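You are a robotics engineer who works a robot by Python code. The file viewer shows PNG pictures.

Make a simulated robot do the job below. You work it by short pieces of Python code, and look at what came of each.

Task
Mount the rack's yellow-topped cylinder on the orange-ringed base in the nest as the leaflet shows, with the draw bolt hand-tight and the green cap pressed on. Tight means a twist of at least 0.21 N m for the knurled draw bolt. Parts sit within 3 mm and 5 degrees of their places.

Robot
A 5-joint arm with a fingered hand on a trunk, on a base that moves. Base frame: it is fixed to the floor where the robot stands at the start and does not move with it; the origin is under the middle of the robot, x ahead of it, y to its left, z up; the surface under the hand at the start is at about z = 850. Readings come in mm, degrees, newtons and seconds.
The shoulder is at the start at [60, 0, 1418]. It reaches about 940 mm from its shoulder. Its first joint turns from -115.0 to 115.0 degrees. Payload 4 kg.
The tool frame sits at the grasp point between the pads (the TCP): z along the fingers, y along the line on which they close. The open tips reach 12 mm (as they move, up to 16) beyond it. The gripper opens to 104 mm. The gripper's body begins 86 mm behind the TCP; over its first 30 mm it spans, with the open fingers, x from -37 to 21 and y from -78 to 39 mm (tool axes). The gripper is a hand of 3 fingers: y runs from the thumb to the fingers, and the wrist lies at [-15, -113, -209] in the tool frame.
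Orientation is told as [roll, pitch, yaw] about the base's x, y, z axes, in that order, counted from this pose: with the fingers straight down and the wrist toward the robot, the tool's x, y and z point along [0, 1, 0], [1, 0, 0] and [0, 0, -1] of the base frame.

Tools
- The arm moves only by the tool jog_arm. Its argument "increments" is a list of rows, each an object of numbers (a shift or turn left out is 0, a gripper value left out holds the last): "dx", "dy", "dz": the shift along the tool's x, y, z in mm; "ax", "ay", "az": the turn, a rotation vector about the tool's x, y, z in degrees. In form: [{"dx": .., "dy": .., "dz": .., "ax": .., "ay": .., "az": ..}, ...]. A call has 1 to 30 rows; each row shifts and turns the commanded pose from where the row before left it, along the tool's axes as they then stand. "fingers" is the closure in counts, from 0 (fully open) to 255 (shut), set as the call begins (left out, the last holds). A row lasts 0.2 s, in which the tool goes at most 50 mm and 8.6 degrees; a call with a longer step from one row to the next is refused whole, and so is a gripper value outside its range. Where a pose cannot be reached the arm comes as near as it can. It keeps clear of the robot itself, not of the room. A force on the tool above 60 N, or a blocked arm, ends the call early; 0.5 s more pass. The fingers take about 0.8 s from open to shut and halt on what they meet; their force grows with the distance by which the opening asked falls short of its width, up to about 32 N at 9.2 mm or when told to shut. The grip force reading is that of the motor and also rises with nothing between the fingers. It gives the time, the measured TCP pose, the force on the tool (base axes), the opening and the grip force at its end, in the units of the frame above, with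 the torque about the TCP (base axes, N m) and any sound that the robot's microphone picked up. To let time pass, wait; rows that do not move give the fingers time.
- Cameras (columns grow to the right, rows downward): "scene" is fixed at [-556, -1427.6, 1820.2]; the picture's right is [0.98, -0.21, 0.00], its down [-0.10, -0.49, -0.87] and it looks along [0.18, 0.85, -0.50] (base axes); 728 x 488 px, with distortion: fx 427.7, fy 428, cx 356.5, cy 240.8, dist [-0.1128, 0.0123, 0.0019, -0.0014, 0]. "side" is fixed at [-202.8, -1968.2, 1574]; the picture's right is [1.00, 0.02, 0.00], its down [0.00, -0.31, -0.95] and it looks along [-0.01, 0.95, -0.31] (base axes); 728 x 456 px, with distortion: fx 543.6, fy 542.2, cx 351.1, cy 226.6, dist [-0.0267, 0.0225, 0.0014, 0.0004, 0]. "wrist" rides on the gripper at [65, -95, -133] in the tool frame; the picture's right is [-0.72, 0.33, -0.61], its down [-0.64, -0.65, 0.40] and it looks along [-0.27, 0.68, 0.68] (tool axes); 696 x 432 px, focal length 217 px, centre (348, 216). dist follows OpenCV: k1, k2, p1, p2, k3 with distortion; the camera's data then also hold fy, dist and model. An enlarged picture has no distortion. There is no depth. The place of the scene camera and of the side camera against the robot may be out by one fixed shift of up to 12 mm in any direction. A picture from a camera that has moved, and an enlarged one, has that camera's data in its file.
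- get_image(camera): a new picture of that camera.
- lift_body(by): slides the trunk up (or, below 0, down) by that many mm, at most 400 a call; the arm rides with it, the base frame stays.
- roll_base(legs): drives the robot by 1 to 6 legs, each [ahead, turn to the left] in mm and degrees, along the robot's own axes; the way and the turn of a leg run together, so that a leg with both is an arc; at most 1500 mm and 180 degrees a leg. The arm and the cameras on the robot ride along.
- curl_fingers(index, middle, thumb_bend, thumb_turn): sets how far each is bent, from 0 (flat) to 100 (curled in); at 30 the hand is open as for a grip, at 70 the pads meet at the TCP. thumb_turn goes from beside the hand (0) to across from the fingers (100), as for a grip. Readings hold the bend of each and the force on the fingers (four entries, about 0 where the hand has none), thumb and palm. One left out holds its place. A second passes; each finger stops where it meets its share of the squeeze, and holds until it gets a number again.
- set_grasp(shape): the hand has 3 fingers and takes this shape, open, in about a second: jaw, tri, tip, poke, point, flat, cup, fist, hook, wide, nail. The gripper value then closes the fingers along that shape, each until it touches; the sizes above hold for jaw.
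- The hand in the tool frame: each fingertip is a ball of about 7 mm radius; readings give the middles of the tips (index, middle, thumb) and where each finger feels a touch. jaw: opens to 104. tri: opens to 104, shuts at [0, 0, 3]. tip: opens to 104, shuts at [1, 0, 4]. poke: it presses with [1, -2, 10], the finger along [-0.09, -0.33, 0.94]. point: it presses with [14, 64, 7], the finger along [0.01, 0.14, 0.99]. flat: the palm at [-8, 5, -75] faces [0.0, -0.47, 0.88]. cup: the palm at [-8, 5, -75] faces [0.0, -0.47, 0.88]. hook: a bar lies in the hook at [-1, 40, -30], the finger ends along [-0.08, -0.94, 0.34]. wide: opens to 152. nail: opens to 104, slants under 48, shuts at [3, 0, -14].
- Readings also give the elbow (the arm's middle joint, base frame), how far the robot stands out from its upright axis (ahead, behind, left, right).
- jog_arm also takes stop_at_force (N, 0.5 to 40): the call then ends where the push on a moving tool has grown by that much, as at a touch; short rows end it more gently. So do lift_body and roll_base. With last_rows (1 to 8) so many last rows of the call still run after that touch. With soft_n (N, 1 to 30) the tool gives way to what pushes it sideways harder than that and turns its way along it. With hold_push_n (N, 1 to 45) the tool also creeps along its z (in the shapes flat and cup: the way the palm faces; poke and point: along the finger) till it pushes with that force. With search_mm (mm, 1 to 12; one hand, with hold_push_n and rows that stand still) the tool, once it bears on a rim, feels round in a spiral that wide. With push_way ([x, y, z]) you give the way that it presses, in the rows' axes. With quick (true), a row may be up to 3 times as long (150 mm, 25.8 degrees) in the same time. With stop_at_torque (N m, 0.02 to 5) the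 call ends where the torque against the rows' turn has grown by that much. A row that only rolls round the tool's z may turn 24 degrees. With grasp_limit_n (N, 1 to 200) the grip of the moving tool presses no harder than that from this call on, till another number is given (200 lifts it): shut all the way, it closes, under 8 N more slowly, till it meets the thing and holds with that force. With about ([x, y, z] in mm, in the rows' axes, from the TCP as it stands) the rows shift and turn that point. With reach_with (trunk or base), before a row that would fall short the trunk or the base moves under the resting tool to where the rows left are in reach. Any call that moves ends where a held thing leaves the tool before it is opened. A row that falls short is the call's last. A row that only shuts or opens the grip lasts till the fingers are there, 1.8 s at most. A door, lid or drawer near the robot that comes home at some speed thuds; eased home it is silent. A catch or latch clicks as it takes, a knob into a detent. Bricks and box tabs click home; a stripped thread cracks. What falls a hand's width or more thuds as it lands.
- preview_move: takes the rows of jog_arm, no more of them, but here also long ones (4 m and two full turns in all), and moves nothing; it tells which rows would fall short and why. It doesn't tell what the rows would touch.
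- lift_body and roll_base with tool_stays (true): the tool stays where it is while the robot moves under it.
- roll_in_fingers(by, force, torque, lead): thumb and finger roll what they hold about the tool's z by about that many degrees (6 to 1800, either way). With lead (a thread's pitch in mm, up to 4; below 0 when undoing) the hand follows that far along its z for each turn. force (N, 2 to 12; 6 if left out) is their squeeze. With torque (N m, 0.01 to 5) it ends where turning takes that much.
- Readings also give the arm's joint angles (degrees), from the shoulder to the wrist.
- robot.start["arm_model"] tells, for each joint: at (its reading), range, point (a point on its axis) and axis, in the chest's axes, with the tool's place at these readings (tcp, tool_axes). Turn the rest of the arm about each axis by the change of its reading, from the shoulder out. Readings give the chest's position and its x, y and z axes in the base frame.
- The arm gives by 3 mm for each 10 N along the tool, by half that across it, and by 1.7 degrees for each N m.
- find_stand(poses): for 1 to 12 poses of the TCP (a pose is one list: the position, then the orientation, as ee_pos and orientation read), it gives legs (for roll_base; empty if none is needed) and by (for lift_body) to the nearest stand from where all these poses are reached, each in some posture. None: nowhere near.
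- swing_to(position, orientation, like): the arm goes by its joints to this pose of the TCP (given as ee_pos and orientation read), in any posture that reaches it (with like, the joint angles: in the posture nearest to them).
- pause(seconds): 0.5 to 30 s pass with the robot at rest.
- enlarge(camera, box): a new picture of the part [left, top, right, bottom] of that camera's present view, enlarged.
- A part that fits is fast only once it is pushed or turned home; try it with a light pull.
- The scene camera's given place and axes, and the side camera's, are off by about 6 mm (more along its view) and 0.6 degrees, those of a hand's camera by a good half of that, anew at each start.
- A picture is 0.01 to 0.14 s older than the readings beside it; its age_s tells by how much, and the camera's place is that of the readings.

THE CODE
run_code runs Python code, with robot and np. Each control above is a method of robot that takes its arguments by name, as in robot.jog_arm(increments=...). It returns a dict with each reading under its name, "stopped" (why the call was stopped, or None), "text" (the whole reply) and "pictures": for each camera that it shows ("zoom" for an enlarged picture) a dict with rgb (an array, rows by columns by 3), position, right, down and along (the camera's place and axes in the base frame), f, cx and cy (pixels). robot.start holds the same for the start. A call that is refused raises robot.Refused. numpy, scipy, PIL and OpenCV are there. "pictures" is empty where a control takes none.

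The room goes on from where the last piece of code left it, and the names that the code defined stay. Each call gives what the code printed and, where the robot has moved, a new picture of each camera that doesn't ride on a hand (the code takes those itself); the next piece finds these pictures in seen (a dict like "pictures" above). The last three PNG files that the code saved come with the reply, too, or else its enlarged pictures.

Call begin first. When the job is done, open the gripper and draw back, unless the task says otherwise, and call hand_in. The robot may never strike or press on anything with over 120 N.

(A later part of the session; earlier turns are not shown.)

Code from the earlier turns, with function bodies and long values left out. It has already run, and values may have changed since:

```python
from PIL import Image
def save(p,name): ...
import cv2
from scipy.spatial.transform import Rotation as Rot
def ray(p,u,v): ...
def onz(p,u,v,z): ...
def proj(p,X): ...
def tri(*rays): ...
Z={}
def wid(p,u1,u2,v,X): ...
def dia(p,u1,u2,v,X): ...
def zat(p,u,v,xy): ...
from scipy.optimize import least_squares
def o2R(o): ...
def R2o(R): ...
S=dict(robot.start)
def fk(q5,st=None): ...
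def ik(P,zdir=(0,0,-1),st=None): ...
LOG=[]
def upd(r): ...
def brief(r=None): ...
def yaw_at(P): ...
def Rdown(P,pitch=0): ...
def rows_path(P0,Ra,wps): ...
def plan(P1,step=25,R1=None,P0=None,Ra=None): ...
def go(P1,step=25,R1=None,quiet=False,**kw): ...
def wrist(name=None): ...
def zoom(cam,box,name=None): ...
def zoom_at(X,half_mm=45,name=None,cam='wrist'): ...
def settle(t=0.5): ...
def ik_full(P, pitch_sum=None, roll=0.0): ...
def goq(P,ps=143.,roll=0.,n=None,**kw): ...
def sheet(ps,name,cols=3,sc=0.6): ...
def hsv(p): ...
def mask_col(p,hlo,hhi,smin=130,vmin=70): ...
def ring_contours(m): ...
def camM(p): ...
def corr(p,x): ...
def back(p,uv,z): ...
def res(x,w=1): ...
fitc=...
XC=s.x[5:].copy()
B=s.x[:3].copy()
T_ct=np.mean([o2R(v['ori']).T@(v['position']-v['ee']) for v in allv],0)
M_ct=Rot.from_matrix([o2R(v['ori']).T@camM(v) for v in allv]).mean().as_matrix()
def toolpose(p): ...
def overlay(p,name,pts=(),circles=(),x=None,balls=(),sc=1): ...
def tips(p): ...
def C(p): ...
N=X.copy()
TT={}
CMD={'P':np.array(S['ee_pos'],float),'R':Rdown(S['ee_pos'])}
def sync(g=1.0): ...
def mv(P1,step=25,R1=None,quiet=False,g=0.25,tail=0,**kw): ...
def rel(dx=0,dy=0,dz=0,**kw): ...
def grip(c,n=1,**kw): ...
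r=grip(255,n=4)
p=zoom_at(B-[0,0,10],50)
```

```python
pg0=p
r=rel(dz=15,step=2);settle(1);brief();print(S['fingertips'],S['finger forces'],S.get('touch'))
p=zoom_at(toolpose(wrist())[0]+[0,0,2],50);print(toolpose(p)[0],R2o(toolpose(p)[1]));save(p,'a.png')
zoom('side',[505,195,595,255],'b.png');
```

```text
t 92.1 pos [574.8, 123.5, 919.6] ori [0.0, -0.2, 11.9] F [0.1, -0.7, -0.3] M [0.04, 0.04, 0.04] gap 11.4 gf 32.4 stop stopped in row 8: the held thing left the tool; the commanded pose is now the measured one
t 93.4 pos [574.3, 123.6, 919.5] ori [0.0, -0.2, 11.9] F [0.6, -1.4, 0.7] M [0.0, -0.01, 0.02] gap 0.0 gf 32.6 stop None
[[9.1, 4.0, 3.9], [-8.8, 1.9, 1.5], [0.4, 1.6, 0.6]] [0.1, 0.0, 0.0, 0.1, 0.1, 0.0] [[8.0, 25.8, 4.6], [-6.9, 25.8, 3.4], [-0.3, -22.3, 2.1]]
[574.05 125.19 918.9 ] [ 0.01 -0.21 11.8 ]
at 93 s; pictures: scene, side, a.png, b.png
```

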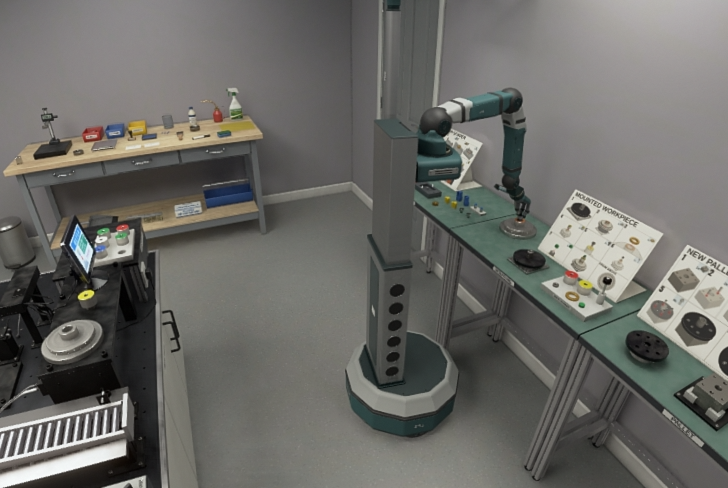

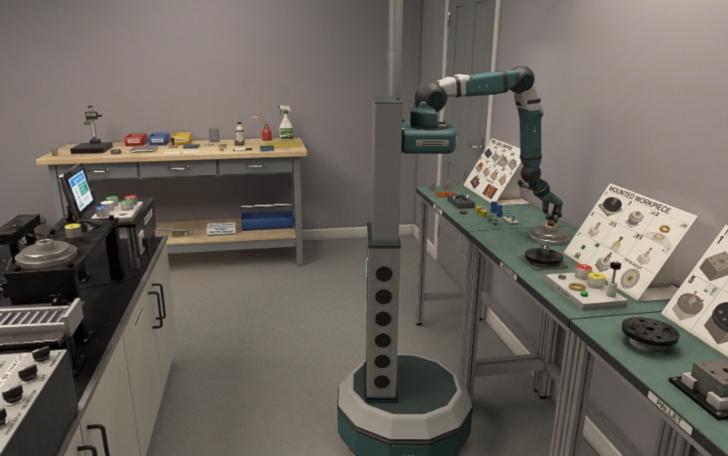

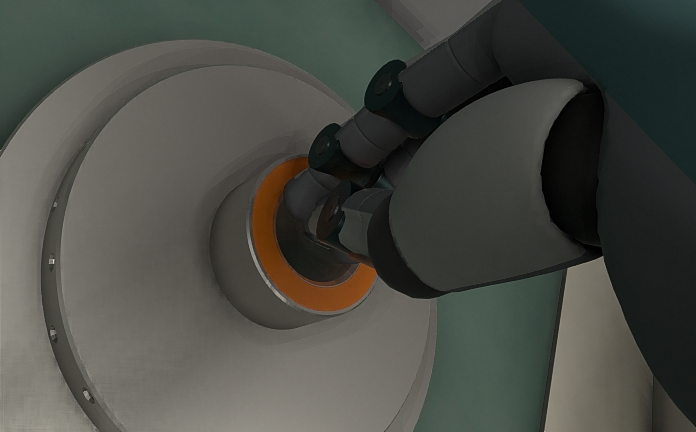

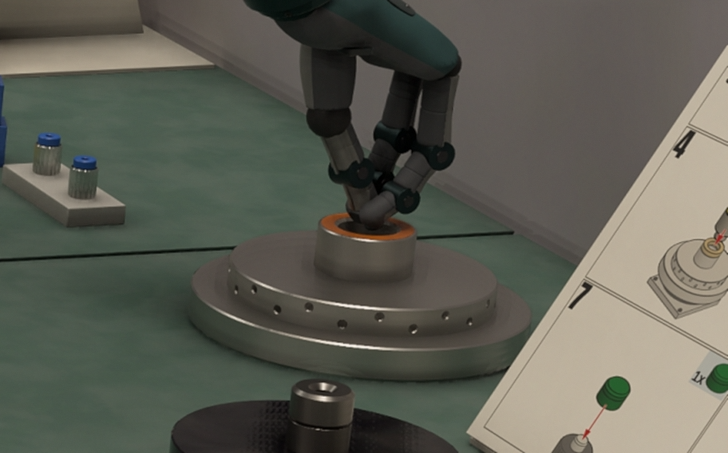

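```python
print(LOG[-2]['text'])
sync(1);CMD['R']=Rdown(CMD['P'])
rel(dz=25,fingers=55)
def meas_ring(X,z=None,hl=(5,22),half=40,name=None):
    p=zoom_at(X,half,name);co,ci=ring_contours(mask_col(p,*hl))
    z=X[2] if z is None else z
    a=fitc(back(C(p),co+0.5,z));b=fitc(back(C(p),ci+0.5,z)) if ci is not None else None
    return p,a,b
out=[]
for P in([560,85,950],[545,75,950]):
    mv(P,quiet=True);settle();p,a,b=meas_ring(B+[5,0,0],name='a.png');print(a,b);out.append(a)
```

```text
time_s: 92.1
ee_pos: [574.8, 123.5, 919.6]
orientation: [0.0, -0.2, 11.9]
contact_force: [0.1, -0.7, -0.3]
moment: [0.04, 0.04, 0.04]
finger_gap: 11.4
grasp_force: 32.4
shape: tri
bend: [70.0, 73.0, 69.0, 100.0]
finger forces: [0.1, 0.0, 0.0, 0.1, 0.1, 0.0]
fingertips: [[9.0, 10.3, 2.1], [-10.8, 3.3, -1.8], [2.2, 6.0, -5.6]]
joint angles: [-11.9, 73.9, 0.0, 99.4, 0.0, -30.6, 0.1]
elbow: [388.7, 69.6, 1475.2]
joints allow a turn about the tool's z of: [0.0, 0.0]
trunk travel left (down, up): [-932.0, 58.0]
robot x, y, heading: [-2.8, 1.6, 0.1]
stands out: [626.0, 286.0, 326.0, 326.0]
chest position: [-0.2, -0.1, 1417.7]
chest axes: [[1.0, 0.0, 0.0001], [0.0, 1.0, -0.0002], [-0.0001, 0.0002, 1.0]]
stopped in row 8: the held thing left the tool; the commanded pose is now the measured one
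t 94.1 pos [574.7, 123.4, 943.7] ori [0.0, -0.2, 11.9] F [-0.8, 0.0, -0.3] M [0.01, 0.0, 0.0] gap 46.7 gf 0.1 stop None
[576.55 121.55  23.32] [576.56 121.59  16.78]
[575.7  122.48  23.23] [575.72 122.47  16.74]
at 97 s; pictures: scene, side, a.png
```

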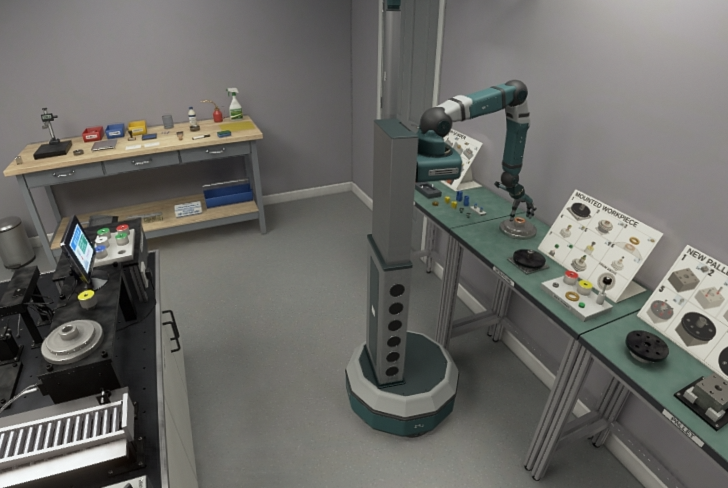

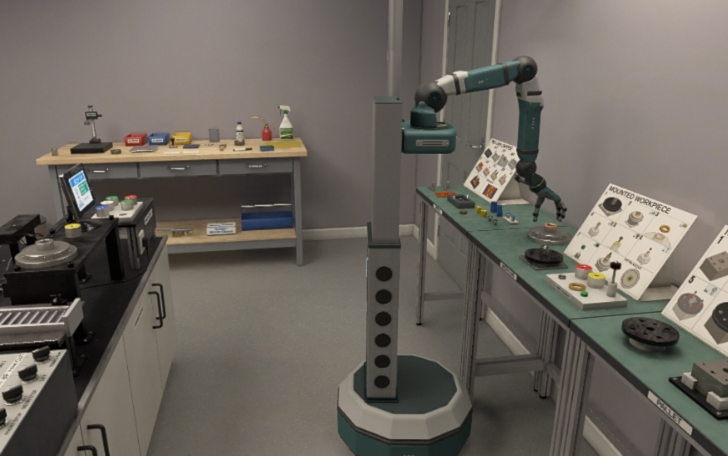

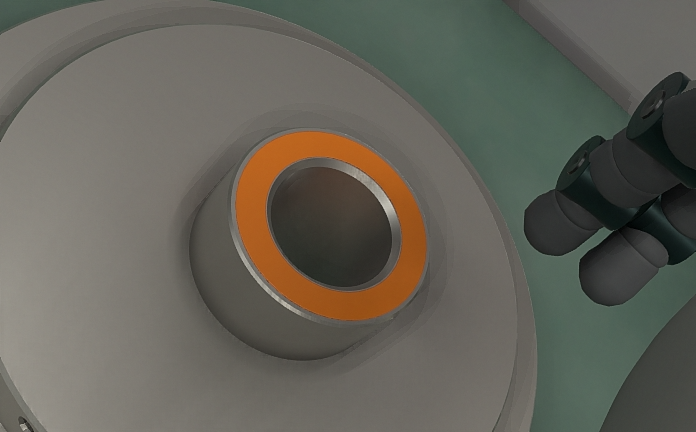

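```python
B[:2]=np.mean(out,0)[:2]
mv([B[0],B[1],945],quiet=True);mv([B[0],B[1],912],quiet=True,fingers=80);mv([B[0],B[1],897.5],step=4,stop_at_force=4)
grip(110);grip(255,n=5);settle(1);brief()
for i in range(4):
    rel(dz=1.5,tail=3);print('    ',S['fingertips'],S['finger forces'],S.get('touch'))
    if S['stopped']:break
zoom('side',[505,195,595,255],'b.png');p=zoom_at(B-[0,0,10],50,'a.png')
```

```text
t 99.7 pos [576.1, 123.5, 897.4] ori [0.1, 0.0, 11.7] F [0.6, -0.4, 0.2] M [0.0, -0.01, -0.02] gap 71.7 gf 0.2 stop None
t 101.0 pos [576.2, 123.4, 897.8] ori [0.1, 0.0, 11.7] F [-0.3, 0.5, 0.0] M [0.03, 0.01, -0.03] gap 59.9 gf 0.1 stop None
  tips [[9.3, 35.0, 4.1], [-9.3, 36.0, 4.4], [0.7, -37.6, 3.1]] ff [0.0, 0.1, 0.0, 0.1, 0.0, 0.0] touch None
t 102.8 pos [576.1, 123.6, 897.3] ori [0.1, 0.0, 11.7] F [-0.6, 0.6, 0.1] M [0.04, -0.05, -0.03] gap 37.6 gf 31.5 stop None
  tips [[8.8, 29.7, 3.9], [-9.7, 29.8, 3.7], [-0.3, -27.2, 3.3]] ff [15.7, 13.6, 0.1, 0.0, 31.5, 0.1] touch [[7.7, 25.1, 4.7], [-8.5, 25.9, 3.9], [0.3, -22.2, 2.6]]
t 103.8 pos [576.1, 123.6, 897.3] ori [0.1, -0.1, 11.7] F [-1.4, -0.5, -0.2] M [0.0, -0.02, 0.03] gap 37.2 gf 31.8 stop None
t 104.7 pos [576.6, 123.1, 897.7] ori [0.1, 0.0, 11.6] F [-2.4, 0.5, -2.4] M [-0.03, 0.01, -0.1] gap 36.3 gf 31.8 stop None
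     [[9.8, 27.8, 3.4], [-7.7, 29.7, 3.5], [0.3, -27.2, 2.8]] [15.2, 15.0, 0.0, 0.1, 31.9, 0.1] [[7.6, 25.3, 3.9], [-7.3, 26.2, 3.3], [0.2, -23.3, 3.6]]
t 105.6 pos [575.6, 121.1, 899.1] ori [0.1, 0.0, 11.6] F [-1.0, 2.3, -5.9] M [-0.04, -0.02, -0.13] gap 36.2 gf 32.3 stop None
     [[10.9, 29.7, 4.4], [-7.7, 29.7, 3.5], [0.3, -27.2, 2.8]] [16.0, 14.6, 0.0, 0.1, 30.9, 0.0] [[8.0, 25.4, 4.5], [-6.6, 25.7, 4.1], [1.4, -23.4, 2.9]]
t 106.5 pos [575.7, 121.1, 899.4] ori [0.0, 0.1, 11.6] F [-0.6, 1.5, -10.4] M [-0.02, -0.02, -0.08] gap 35.8 gf 31.8 stop None
     [[10.9, 29.7, 4.4], [-7.7, 29.7, 3.5], [0.3, -27.2, 2.8]] [15.7, 14.5, 0.1, 0.0, 30.7, 0.0] [[9.0, 25.4, 4.3], [-7.0, 25.6, 3.7], [0.3, -23.5, 2.9]]
t 107.4 pos [576.8, 122.3, 898.3] ori [0.0, 0.1, 11.6] F [-1.6, 0.9, -12.4] M [-0.03, -0.01, -0.06] gap 35.7 gf 31.7 stop None
     [[10.0, 28.3, 4.0], [-7.7, 29.7, 3.5], [0.3, -27.2, 2.8]] [15.3, 14.5, 0.0, 0.1, 30.5, 0.0] [[8.3, 25.3, 4.5], [-6.8, 25.1, 3.8], [0.6, -23.5, 2.2]]
at 107 s; pictures: scene, side, b.png, a.png
```

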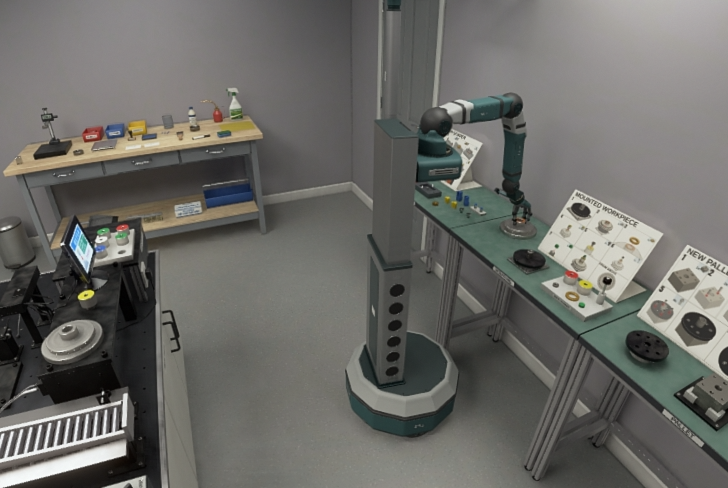

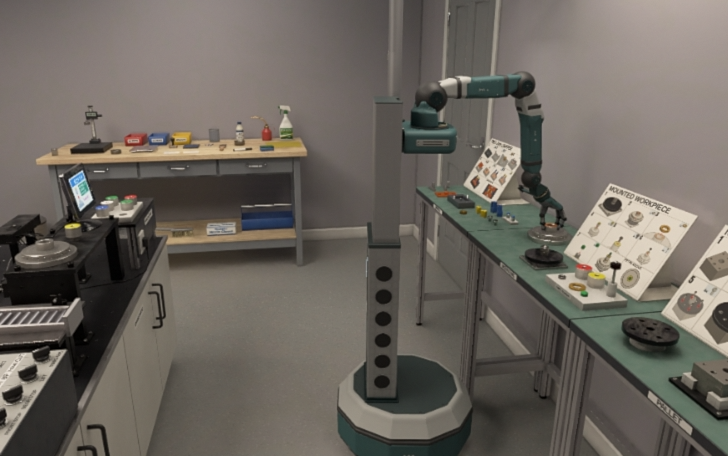

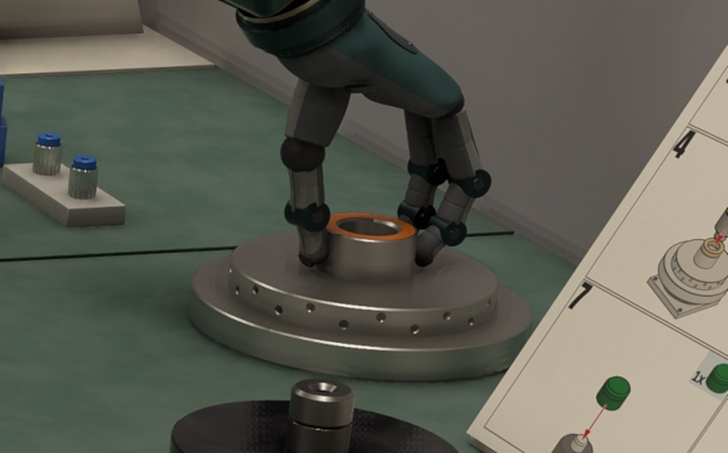

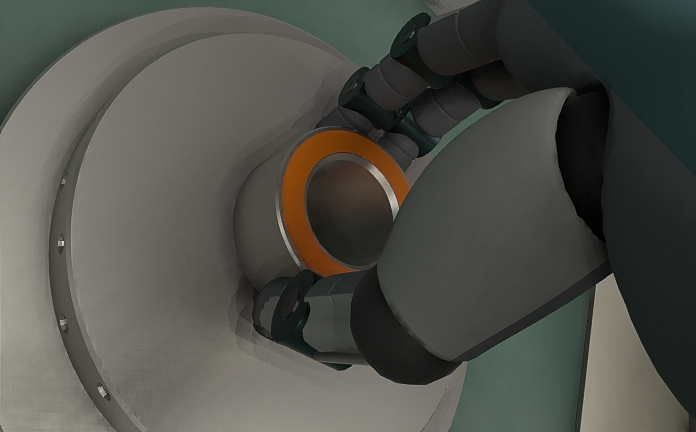

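```python
BOX=[300,255,416,327]
def inhand(hl=(5,22),box=None):
    p=zoom('wrist',box or BOX);m=mask_col(p,*hl);ys,xs=np.nonzero(m)
    return p,(xs.min(),ys.min(),len(xs)) if len(xs) else None
p=wrist();print(proj(C(p),B))
u,v=proj(C(p),B)[0];BOX=[u-58,v-36,u+58,v+36]
p,a=inhand();print(a);PS=[p]
for i in range(3):
    rel(dz=1.5,tail=3);p,a=inhand();PS.append(p);print('    ',S['fingertips'],S['finger forces'],a,toolpose(p)[0])
    if S['stopped']:break
sheet(PS,'a.png',cols=2,sc=0.8);zoom('side',[505,195,595,255],'b.png');
```

```text
[[345.99 253.52]]
(np.int64(189), np.int64(52), 24402)
t 108.4 pos [578.1, 120.9, 898.4] ori [0.0, 0.1, 11.7] F [0.5, 0.2, -16.3] M [-0.03, -0.02, 0.0] gap 35.6 gf 31.8 stop None
     [[10.0, 28.3, 4.0], [-7.7, 29.7, 3.5], [0.1, -26.3, 3.7]] [15.4, 15.0, 0.0, 0.0, 29.5, 0.0] (np.int64(191), np.int64(54), 24408) [577.27 121.27 900.21]
t 109.3 pos [577.1, 122.8, 902.4] ori [0.1, 0.1, 11.7] F [-1.0, -0.8, -18.0] M [-0.02, 0.06, 0.02] gap 35.5 gf 32.0 stop None
     [[10.0, 28.3, 4.0], [-7.7, 29.7, 3.5], [-1.8, -26.9, 2.8]] [15.4, 14.8, 0.0, 0.0, 29.1, 0.0] (np.int64(195), np.int64(54), 24087) [577.37 123.63 902.38]
t 110.2 pos [577.4, 123.4, 902.6] ori [0.1, 0.2, 11.6] F [-0.1, 0.3, -17.3] M [0.01, 0.05, 0.02] gap 35.5 gf 32.2 stop None
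     [[10.0, 28.3, 4.0], [-7.7, 29.7, 3.5], [-1.8, -26.9, 2.8]] [15.4, 14.7, 0.0, 0.0, 29.1, 0.0] (np.int64(196), np.int64(55), 23944) [576.65 123.59 902.15]
at 110 s; pictures: scene, side, a.png, b.png
```

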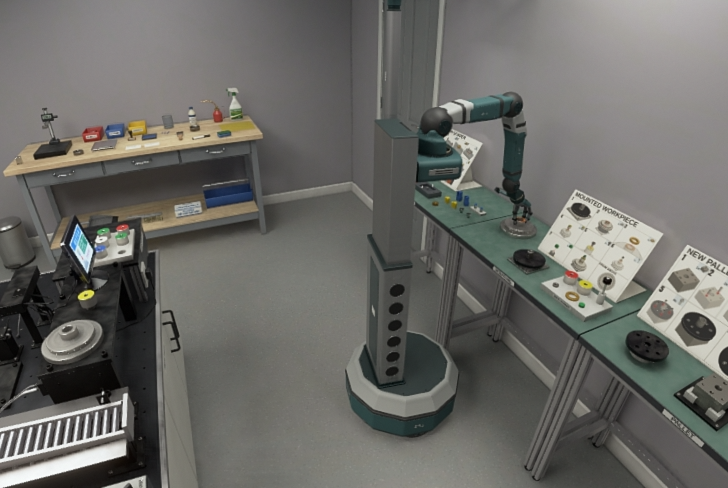

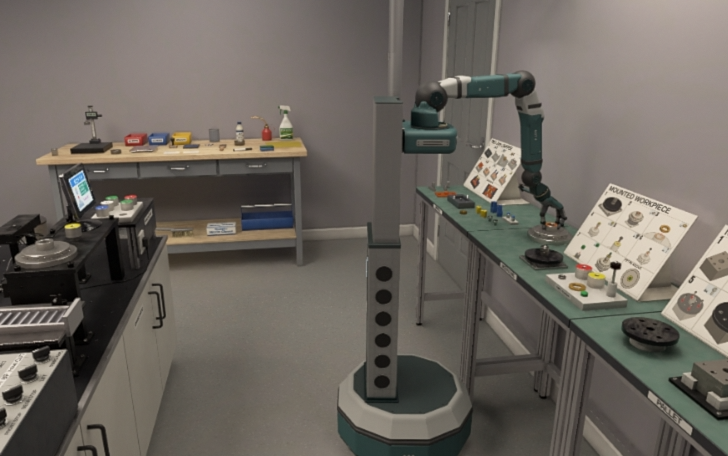

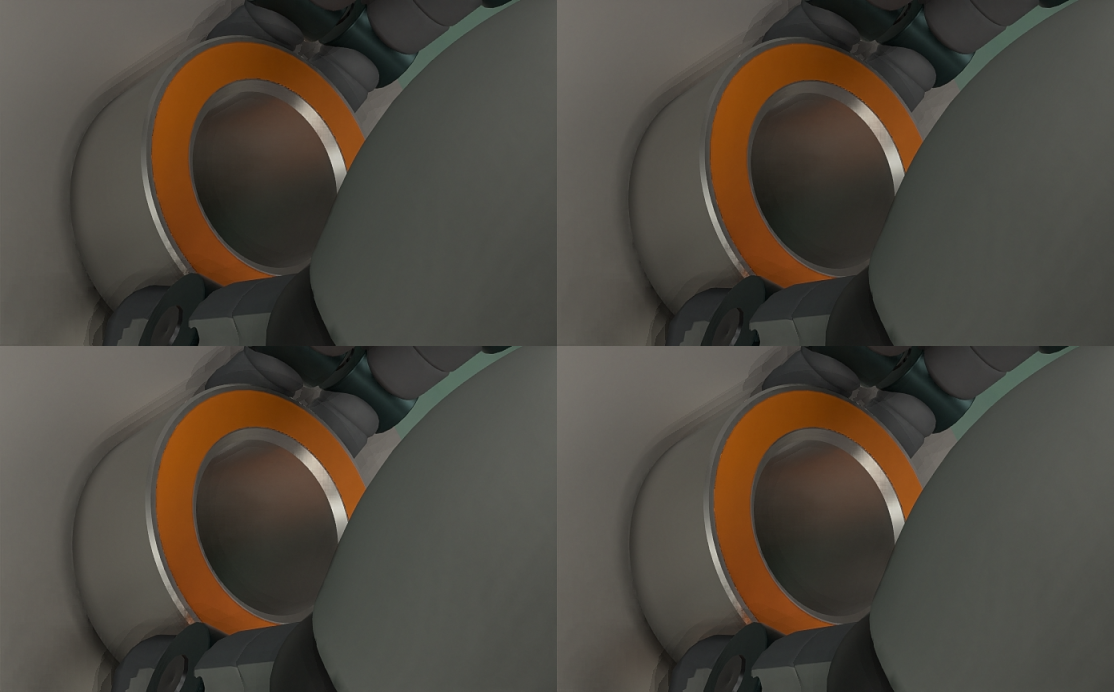

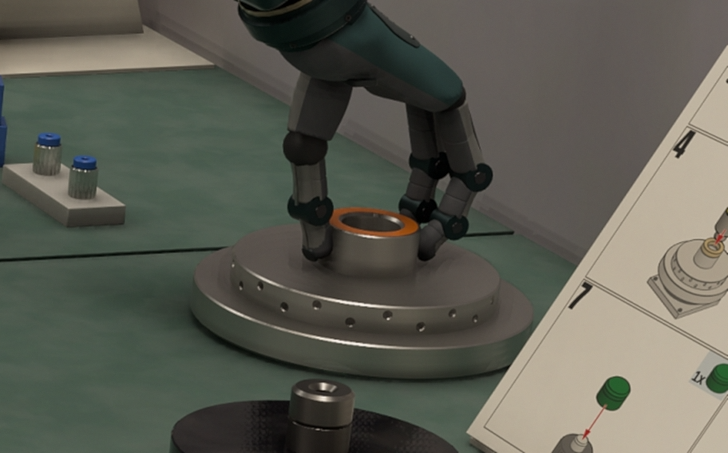

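```python
PS=[]
for i in range(3):
    rel(dz=1.5,tail=2);p,a=inhand();print('    ',S['fingertips'],S['finger forces'],a,toolpose(p)[0])
    if S['stopped']:break
PS.append(p)
for i in range(3):
    settle(2);brief();p,a=inhand();PS.append(p);print('    ',S['fingertips'],S['finger forces'],a,toolpose(p)[0])
sheet(PS,'a.png',cols=2,sc=0.8);zoom('side',[505,195,595,255],'b.png');
```

```text
t 111.1 pos [576.5, 123.6, 903.2] ori [0.1, 0.1, 11.6] F [-0.4, 1.1, -17.3] M [0.04, 0.05, -0.03] gap 35.5 gf 32.3 stop None
     [[10.0, 28.3, 4.0], [-7.7, 29.7, 3.5], [-1.8, -26.9, 2.8]] [15.5, 14.7, 0.0, 0.0, 29.2, 0.0] (np.int64(195), np.int64(55), 23964) [577.52 122.77 904.17]
t 111.8 pos [577.0, 122.4, 905.7] ori [0.1, 0.1, 11.6] F [0.2, -0.1, -18.4] M [-0.03, 0.04, 0.03] gap 35.5 gf 32.1 stop None
     [[10.0, 28.3, 4.0], [-7.7, 29.7, 3.5], [-1.8, -26.9, 2.8]] [15.3, 14.7, 0.1, 0.0, 29.1, 0.0] (np.int64(195), np.int64(55), 23927) [576.43 124.35 904.79]
t 112.6 pos [577.6, 122.5, 906.7] ori [0.0, 0.2, 11.6] F [-0.2, -0.2, -17.6] M [-0.05, 0.04, -0.01] gap 35.5 gf 32.6 stop None
     [[10.0, 28.3, 4.0], [-7.7, 29.7, 3.5], [-1.8, -26.9, 2.8]] [15.3, 14.7, 0.1, 0.0, 29.1, 0.0] (np.int64(196), np.int64(56), 23876) [577.93 122.42 908.1 ]
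t 114.6 pos [577.6, 122.5, 906.7] ori [0.0, 0.2, 11.6] F [0.1, -0.6, -17.8] M [-0.03, 0.07, -0.01] gap 35.5 gf 31.3 stop None
     [[10.0, 28.3, 4.0], [-7.7, 29.7, 3.5], [-1.8, -26.9, 2.8]] [15.4, 14.8, 0.1, 0.0, 29.1, 0.1] (np.int64(196), np.int64(56), 23891) [577.95 122.52 908.11]
t 116.6 pos [577.6, 122.5, 906.7] ori [0.0, 0.2, 11.6] F [0.6, 0.1, -17.7] M [0.03, 0.03, 0.04] gap 35.5 gf 32.2 stop None
     [[10.0, 28.3, 4.0], [-7.7, 29.7, 3.5], [-1.8, -26.9, 2.8]] [15.5, 14.6, 0.1, 0.0, 29.1, 0.0] (np.int64(196), np.int64(55), 23903) [577.95 122.52 908.11]
t 118.6 pos [577.6, 122.5, 906.7] ori [0.0, 0.2, 11.6] F [0.3, -0.8, -17.1] M [0.01, 0.04, 0.02] gap 35.5 gf 32.0 stop None
     [[10.0, 28.3, 4.0], [-7.7, 29.7, 3.5], [-1.8, -26.9, 2.8]] [15.4, 14.7, 0.0, 0.0, 29.1, 0.0] (np.int64(196), np.int64(56), 23890) [577.95 122.52 908.11]
at 119 s; pictures: scene, side, a.png, b.png
```

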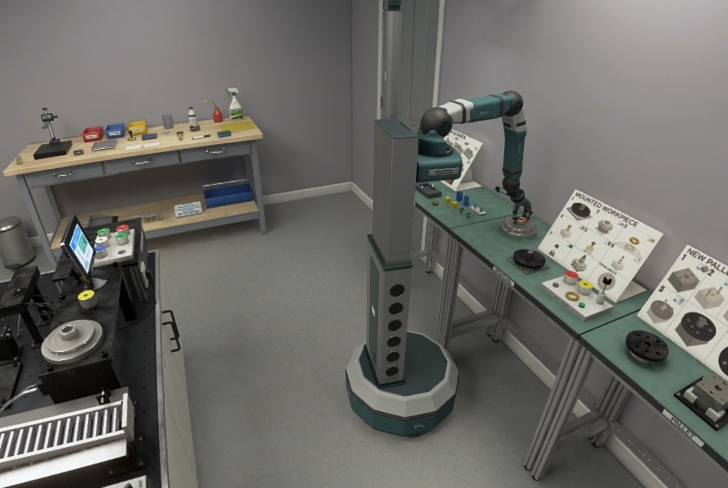

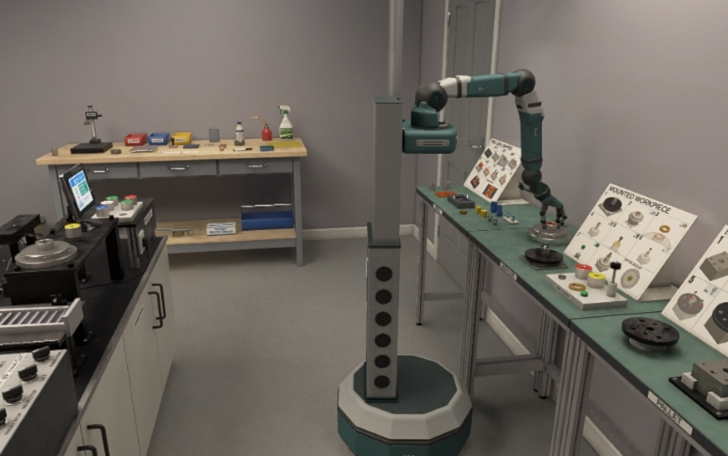

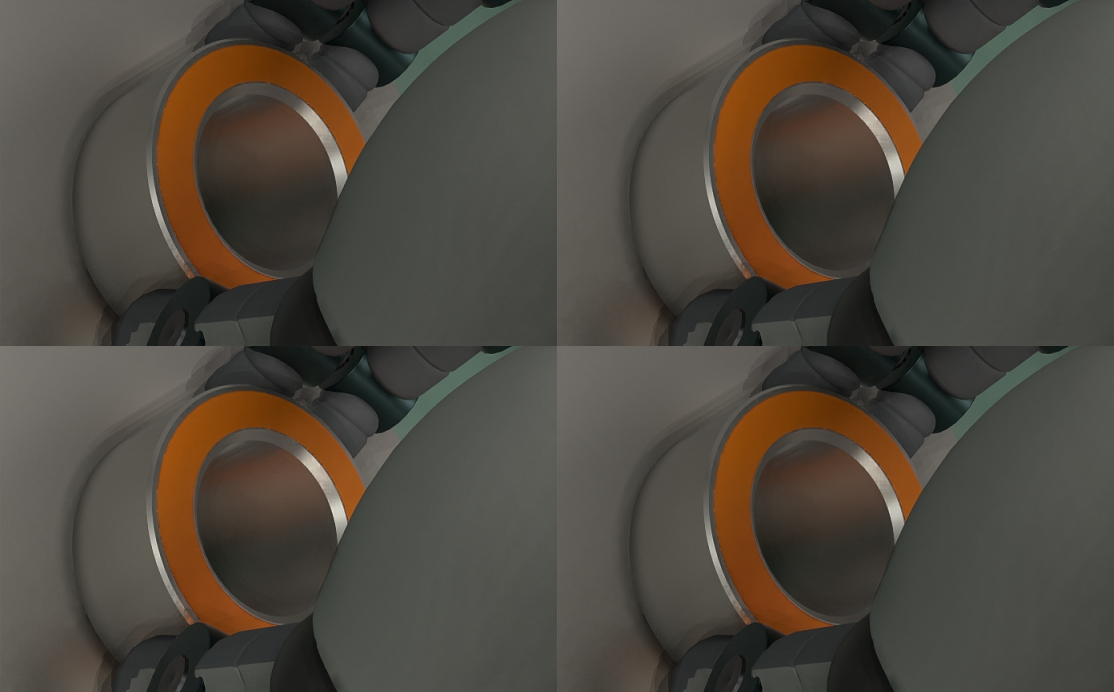

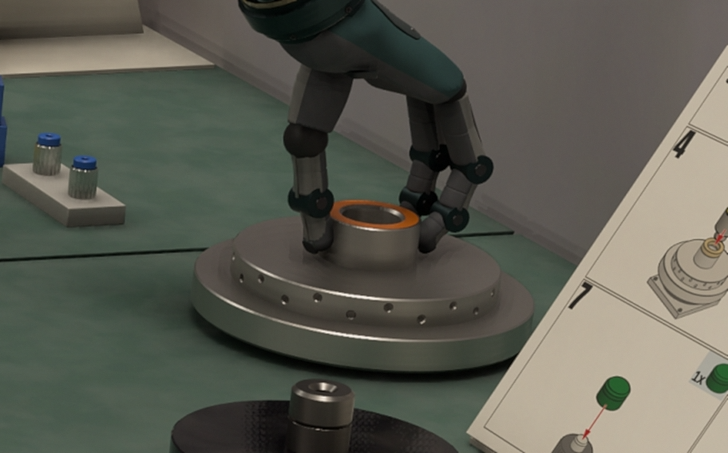

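```python
def carry(P1,step=2.5,chk=True):
    P1=np.array(P1,float)
    while np.linalg.norm(P1-CMD['P'])>1e-6:
        d=P1-CMD['P'];L=np.linalg.norm(d);seg=min(L,step*20)
        r=mv(CMD['P']+d/L*seg,step=step,g=0)
        if chk:
            p,a=inhand();print('     ',S['finger forces'],[int(x) for x in a])
            if abs(a[0]-196)>12 or abs(a[1]-56)>12: print('SLIP');return False
        if r['stopped']: return False
    return True
print(CMD['P'])
ok=carry([475,25,CMD['P'][2]+2])
zoom('side',[500,195,610,275],'b.png');
```

```text
[576.12 122.39 912.48]
t 123.7 pos [540.6, 86.6, 913.6] ori [-0.3, 0.0, 8.8] F [1.0, 0.4, -17.8] M [-0.01, 0.02, 0.01] gap 35.6 gf 32.0 stop None
      [15.3, 14.9, 0.0, 0.1, 29.0, 0.1] [196, 56, 23588]
t 128.4 pos [503.6, 53.3, 913.0] ori [-0.2, 0.0, 5.2] F [-0.1, -0.4, -18.3] M [0.01, 0.01, -0.03] gap 35.6 gf 32.2 stop None
      [15.4, 14.9, 0.0, 0.0, 29.0, 0.0] [197, 58, 23321]
t 132.0 pos [474.0, 23.8, 914.1] ori [0.1, 0.2, 1.3] F [0.3, -0.3, -18.9] M [0.0, 0.02, 0.02] gap 35.4 gf 32.2 stop None
      [15.4, 14.9, 0.1, 0.0, 28.9, 0.1] [194, 58, 23491]
at 132 s; pictures: scene, side, b.png
```

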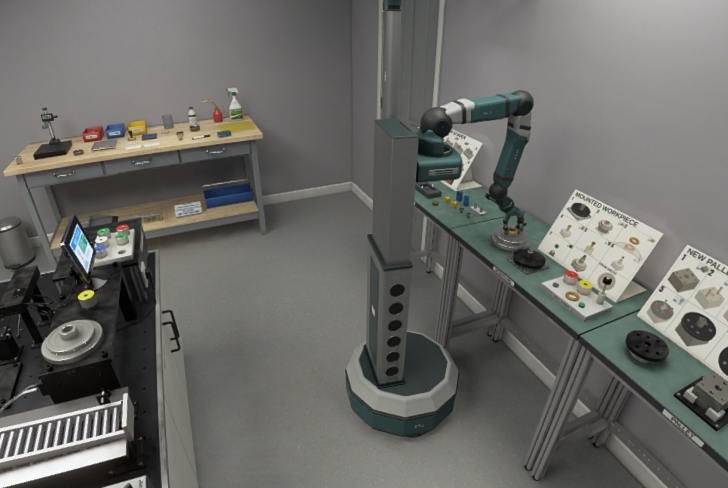

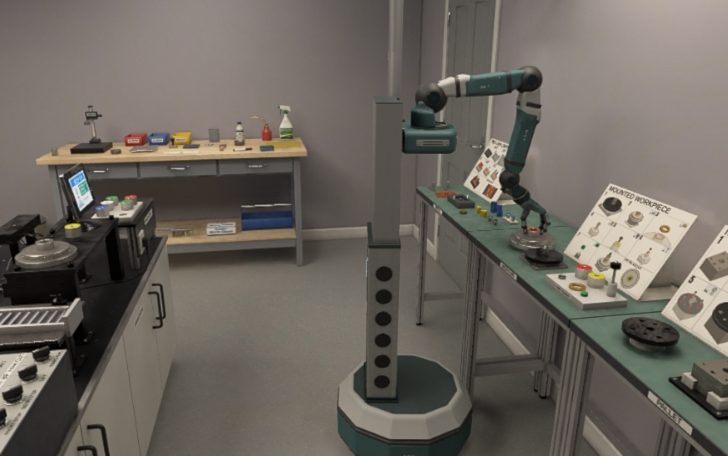

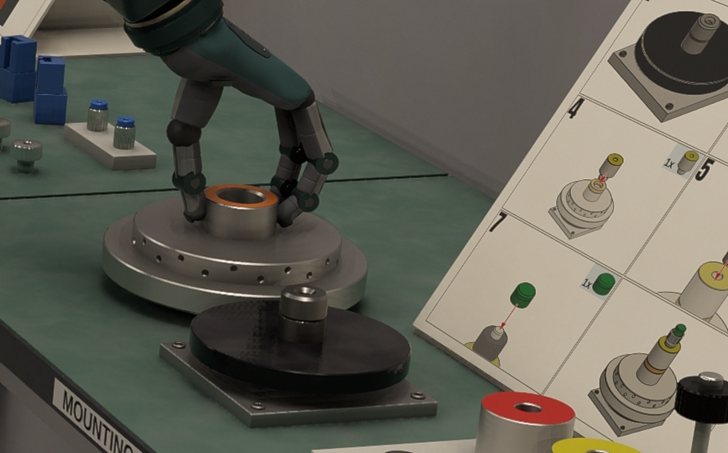

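```python
ok=carry([475,25,925],step=1.5)
ok=ok and carry([475,25,971],step=2)
zoom('side',[500,185,610,275],'b.png');
if ok:
    ok=carry([468,-60,971],step=2.5)
zoom('side',[500,185,610,275],'c.png');
```

```text
t 133.9 pos [474.8, 25.2, 925.1] ori [0.1, 0.2, 1.3] F [-1.3, -0.6, -17.3] M [0.04, 0.07, 0.01] gap 35.4 gf 32.0 stop None
      [15.4, 14.9, 0.0, 0.0, 29.0, 0.0] [194, 59, 23511]
t 138.3 pos [474.7, 25.9, 964.1] ori [0.1, 0.2, 1.3] F [-1.0, 0.5, -18.2] M [0.02, 0.07, 0.0] gap 35.4 gf 32.0 stop None
      [15.4, 14.8, 0.0, 0.0, 28.9, 0.0] [194, 59, 23406]
t 139.1 pos [475.2, 25.5, 970.8] ori [0.1, 0.2, 1.3] F [-0.2, 0.2, -17.5] M [0.01, 0.03, -0.02] gap 35.4 gf 31.2 stop None
      [15.5, 14.9, 0.0, 0.0, 28.8, 0.1] [193, 59, 23464]
t 143.6 pos [471.1, -24.1, 970.5] ori [-0.1, 0.0, -5.7] F [-1.1, 0.9, -17.7] M [0.04, 0.01, -0.03] gap 35.4 gf 32.0 stop None
      [15.5, 15.1, 0.0, 0.0, 28.8, 0.1] [192, 60, 23536]
t 147.0 pos [468.0, -60.1, 971.5] ori [0.1, 0.2, -10.5] F [0.3, -0.4, -18.0] M [0.05, 0.02, -0.01] gap 35.4 gf 32.1 stop None
      [15.4, 15.0, 0.0, 0.1, 28.9, 0.0] [192, 60, 23445]
at 147 s; pictures: scene, side, b.png, c.png
```

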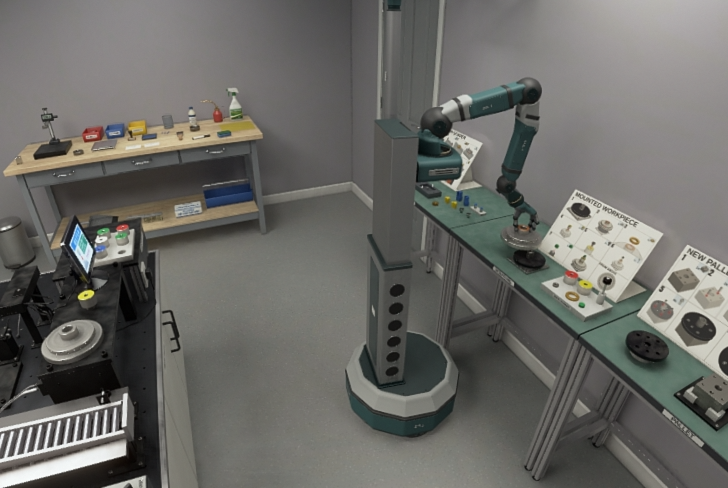

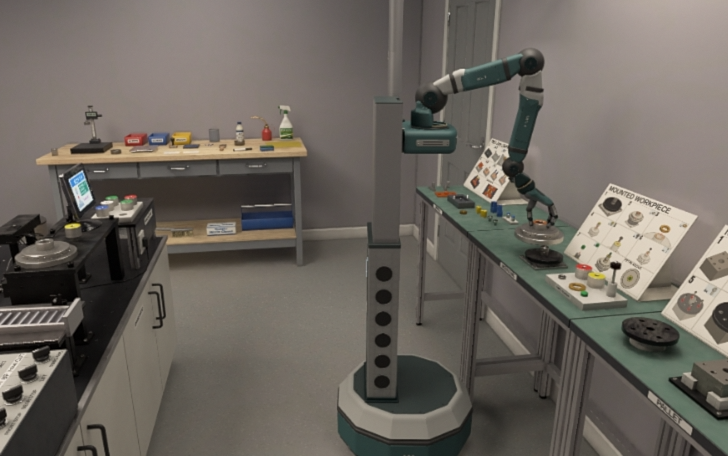

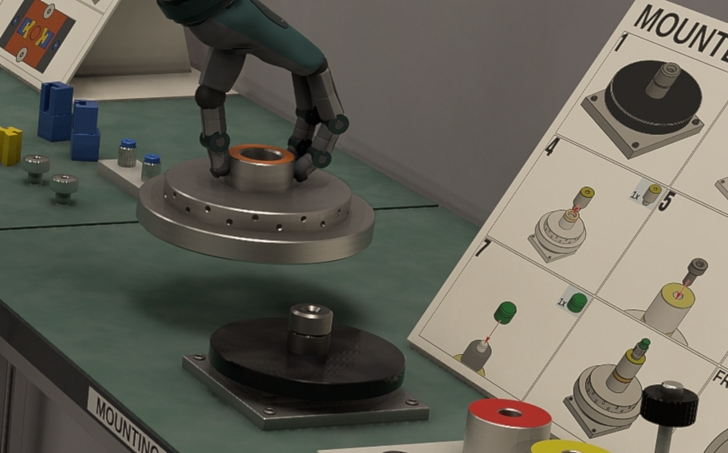

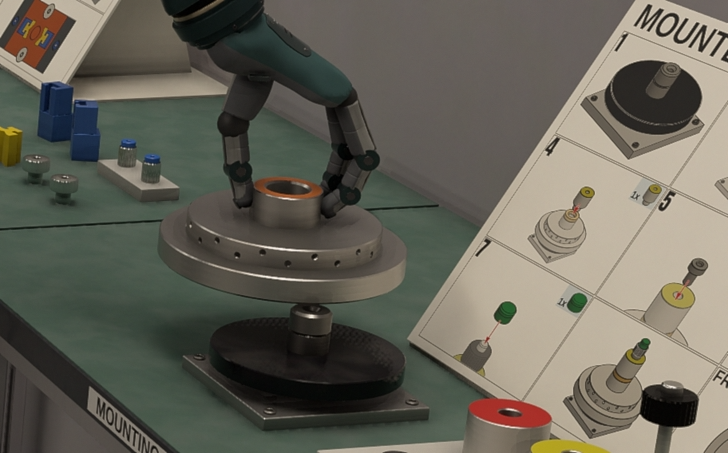

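```python
def in_tool(p):
    # the picture's camera, corrected, in tool axes
    M=M_ct@Rot.from_rotvec(np.radians(XC[3:6])).as_matrix()
    q=dict(p);q['position']=T_ct+M_ct@XC[:3];q['right'],q['down'],q['along']=M.T;return q
def all_contour(m,minarea=200):
    cs,_=cv2.findContours(m,cv2.RETR_LIST,cv2.CHAIN_APPROX_NONE)
    return np.concatenate([c[:,0] for c in cs if cv2.contourArea(c)>minarea]).astype(float)+0.5
def fit_annulus(q,pts,c0,radii,fixz=False):
    def f(x):
        z=c0[2] if fixz else x[2]
        d=np.linalg.norm(back(q,pts,z)[:,:2]-x[:2],axis=1)
        e=d[:,None]-np.array(radii)[None];k=np.abs(e).argmin(1);return e[np.arange(len(e)),k]
    s=least_squares(f,c0,loss='cauchy',f_scale=1.0);s=least_squares(f,s.x,loss='cauchy',f_scale=0.15)
    return s.x,float(np.mean(np.abs(s.fun)<0.3))
p,a=inhand();q=in_tool(p)
cb,fr=fit_annulus(q,all_contour(mask_col(p,5,22,vmin=40)),np.array([0,2,-11.]),[23.2,16.74]);print(cb,fr)
def overlay_q(q,name,circles=(),pts=()):
    im=np.ascontiguousarray(np.asarray(q['rgb']).astype(np.uint8)).copy();t=np.linspace(0,2*np.pi,72)
    for c in circles:
        X,r=c[:2];Rm=c[2] if len(c)>2 else np.eye(3)
        for u,v in proj(q,np.array(X)+r*np.c_[np.cos(t),np.sin(t),0*t]@Rm.T)-0.5: cv2.circle(im,(int(round(u)),int(round(v))),1,(0,255,255),-1)
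    for X in pts:
        u,v=proj(q,X)[0]-0.5;cv2.drawMarker(im,(int(round(u)),int(round(v))),(255,0,255),cv2.MARKER_CROSS,9,1)
    if name: Image.fromarray(im).save(name)
    return {'rgb':im}
overlay_q(q,'a.png',[(cb,23.2),(cb,16.74),(cb+[0,0,25],25)])
p2=zoom('wrist',[200,180,460,380]);overlay_q(in_tool(p2),'b.png',[(cb,23.2),(cb+[0,0,25],67),(cb+[0,0,41],86)])
```

```text
[-1.75  0.88 -6.03] 0.7488584474885844
at 147 s; pictures: a.png, b.png
```

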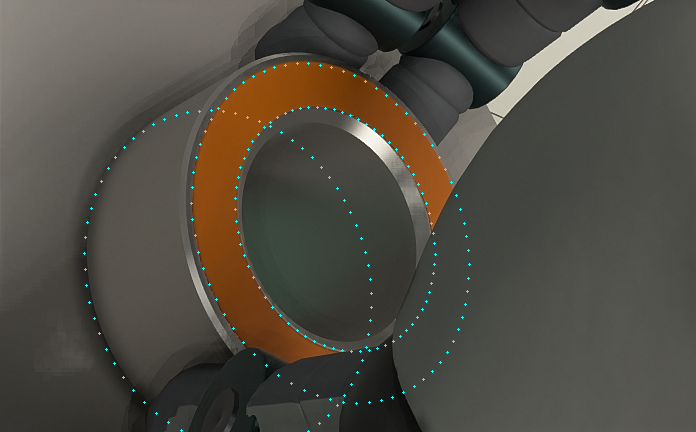

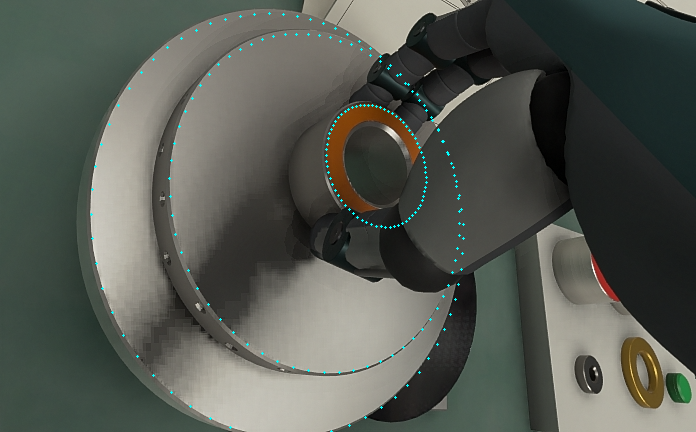

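```python
ok=carry([N[0],N[1],971],step=2.5)
settle();p,a=inhand();print(toolpose(p)[0])
sA=zoom('side',[505,205,595,275],'a.png');sB=zoom('scene',[485,210,575,280],'b.png')
```

```text
t 151.4 pos [466.0, -109.8, 969.0] ori [-0.1, 0.1, -17.1] F [1.0, 0.7, -17.9] M [0.02, -0.01, 0.0] gap 35.1 gf 31.3 stop None
      [15.6, 14.9, 0.0, 0.0, 28.9, 0.1] [192, 61, 23298]
t 154.6 pos [464.5, -146.9, 969.3] ori [0.3, 0.0, -22.2] F [-0.3, 0.2, -18.3] M [0.02, 0.04, 0.03] gap 35.1 gf 31.7 stop None
      [15.5, 15.2, 0.0, 0.0, 28.8, 0.0] [191, 62, 23135]
[ 463.95 -147.6   969.88]
at 155 s; pictures: scene, side, a.png, b.png
```

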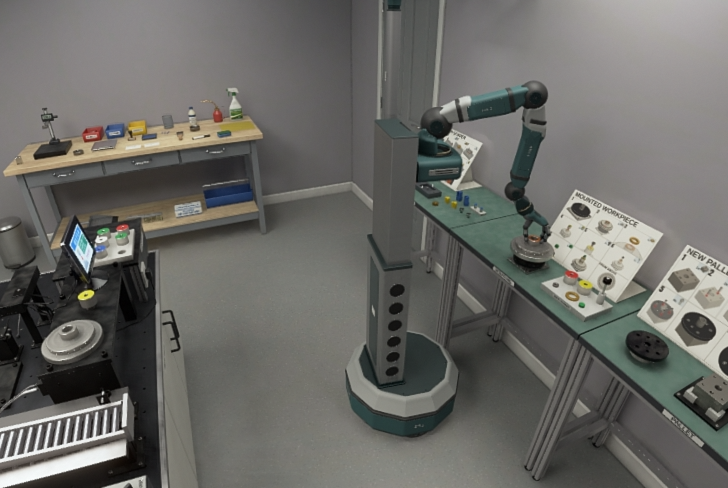

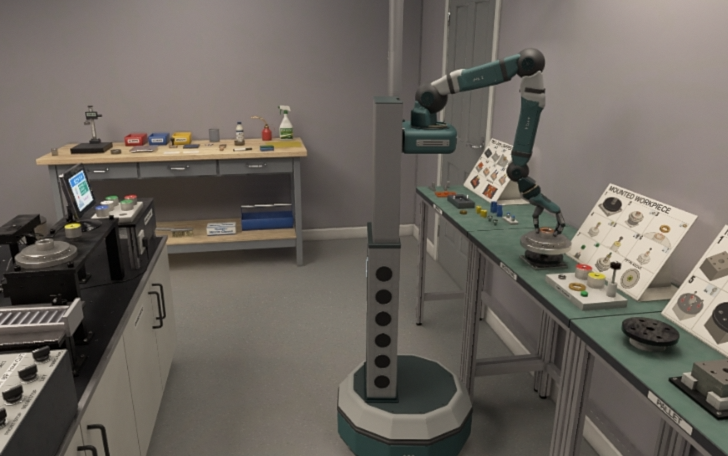

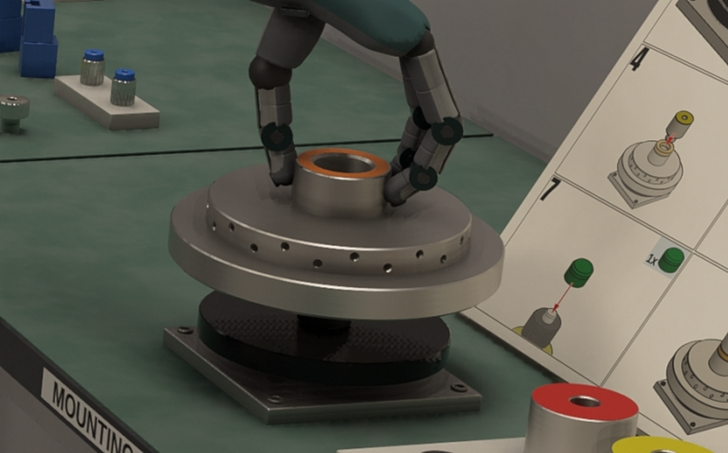

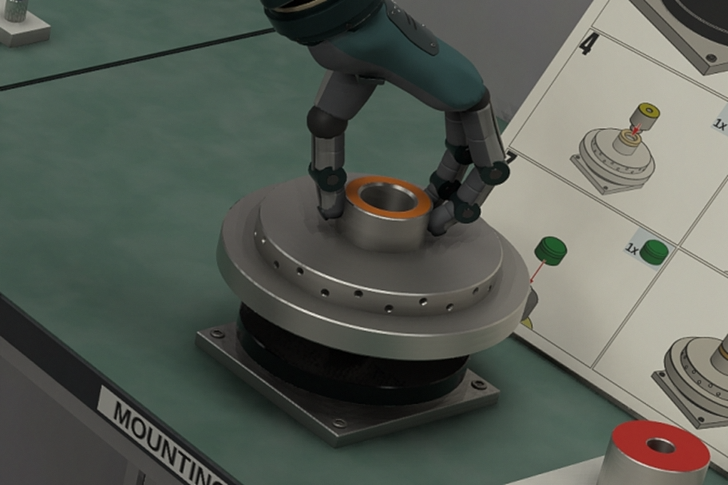

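```python
def az(p,u,v):
    o,d=ray(p,u,v);return np.arctan2(d[1],d[0])
def lat(p,L,Rr,ref):
    a=(az(p,*L)+az(p,*Rr))/2;dist=np.linalg.norm(N[:2]-p['position'][:2])
    return -(a-ref)*dist,(az(p,*L)-az(p,*Rr))*dist
refS=(az(Z['si1'],198,285)+az(Z['si1'],451,305))/2; refS2=(az(Z['si1'],302,245)+az(Z['si1'],356,250))/2
refC=(az(Z['sc1'],253,312)+az(Z['sc1'],457,340))/2; refC2=(az(Z['sc1'],341,285)+az(Z['sc1'],386,292))/2
print(np.degrees([refS,refS2,refC,refC2]))
print('side low',lat(sA,(169,240),(503,262),refS),'mid',lat(sA,(207,205),(471,228),refS),'hub',lat(sA,(295,170),(391,175),refS))
print('scene low',lat(sB,(217,250),(529,285),refC),'mid',lat(sB,(256,230),(503,262),refC),'hub',lat(sB,(344,200),(432,210),refC))
```

```text
[70.09 70.08 51.89 51.86]
side low (np.float64(0.739264117960535), np.float64(173.02927406045865)) mid (np.float64(0.7436305886594745), np.float64(136.711273306291)) hub (np.float64(0.8882699203253528), np.float64(49.33223281873954))
scene low (np.float64(0.19619570914974854), np.float64(172.09959460058423)) mid (np.float64(1.6037279736638808), np.float64(136.18404092110273)) hub (np.float64(1.8156963718479604), np.float64(47.97265503619106))
at 155 s; pictures: none, as the robot has not moved
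```

```python
rel(dx=-0.5)
r=rel(dz=-22,step=1.5,stop_at_force=6);p,a=inhand();print(a)
sA=zoom('side',[505,205,595,275],'a.png')
```

```text
t 155.6 pos [462.6, -147.0, 969.4] ori [0.2, 0.1, -22.2] F [0.8, -0.4, -17.7] M [0.03, 0.02, -0.01] gap 35.1 gf 32.3 stop None
t 158.9 pos [465.1, -148.7, 947.8] ori [0.2, 0.0, -22.2] F [-0.3, 0.2, -18.6] M [0.02, 0.05, 0.0] gap 35.1 gf 32.5 stop None
(np.int64(190), np.int64(62), 23152)
at 159 s; pictures: scene, side, a.png
```

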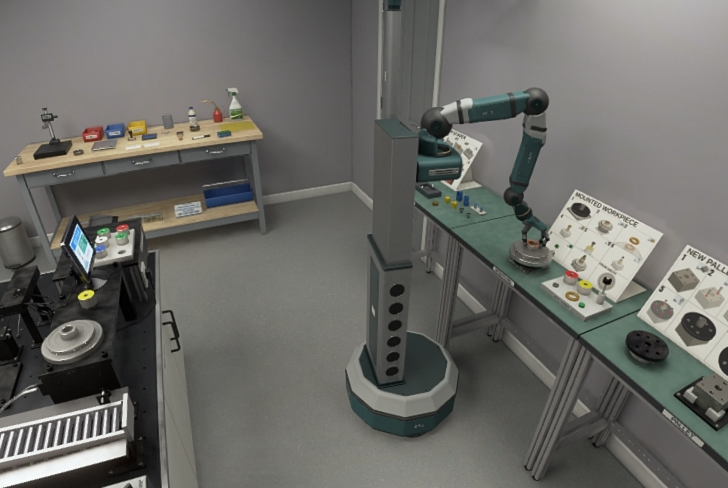

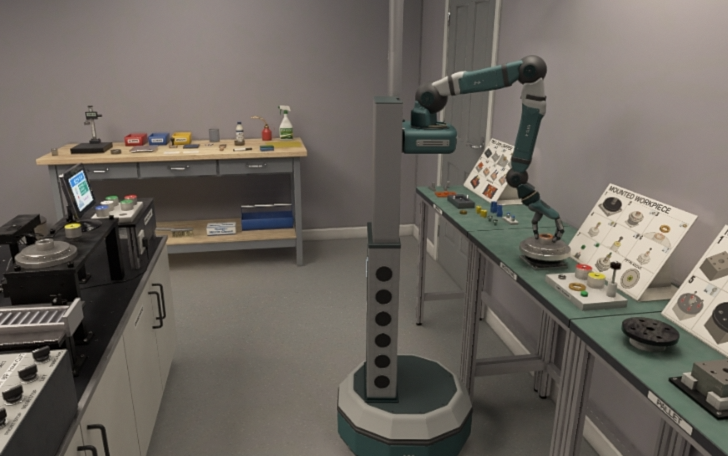

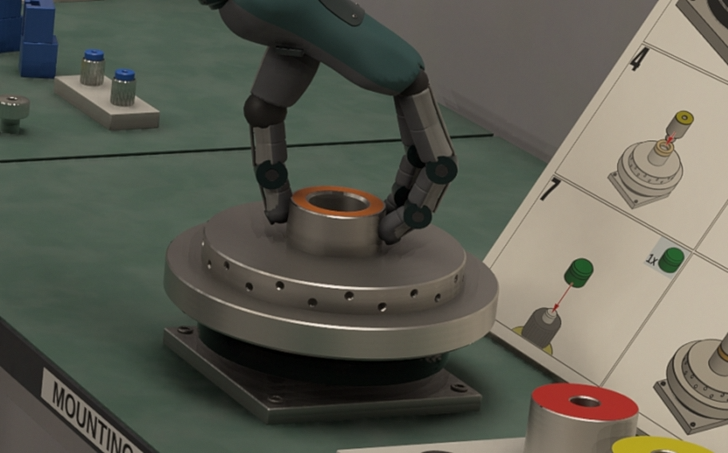

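```python
r=rel(dz=-26,step=1.5,stop_at_force=10);p,a=inhand();print(a)
settle();brief()
sA=zoom('side',[505,205,595,275],'a.png')
```

```text
t 162.0 pos [463.8, -147.0, 937.4] ori [0.0, 0.0, -22.2] F [2.3, 1.1, -15.4] M [0.0, 0.03, -0.01] gap 35.1 gf 31.6 stop stopped in row 13: the force on the tool changed by as much as was asked; the commanded pose now lies on the row's line, as far along as the tool got
(np.int64(183), np.int64(60), 23946)
t 162.5 pos [463.8, -147.0, 937.4] ori [0.0, 0.0, -22.2] F [1.5, 1.8, -14.6] M [-0.01, 0.05, 0.01] gap 35.1 gf 31.3 stop None
at 162 s; pictures: scene, side, a.png
```

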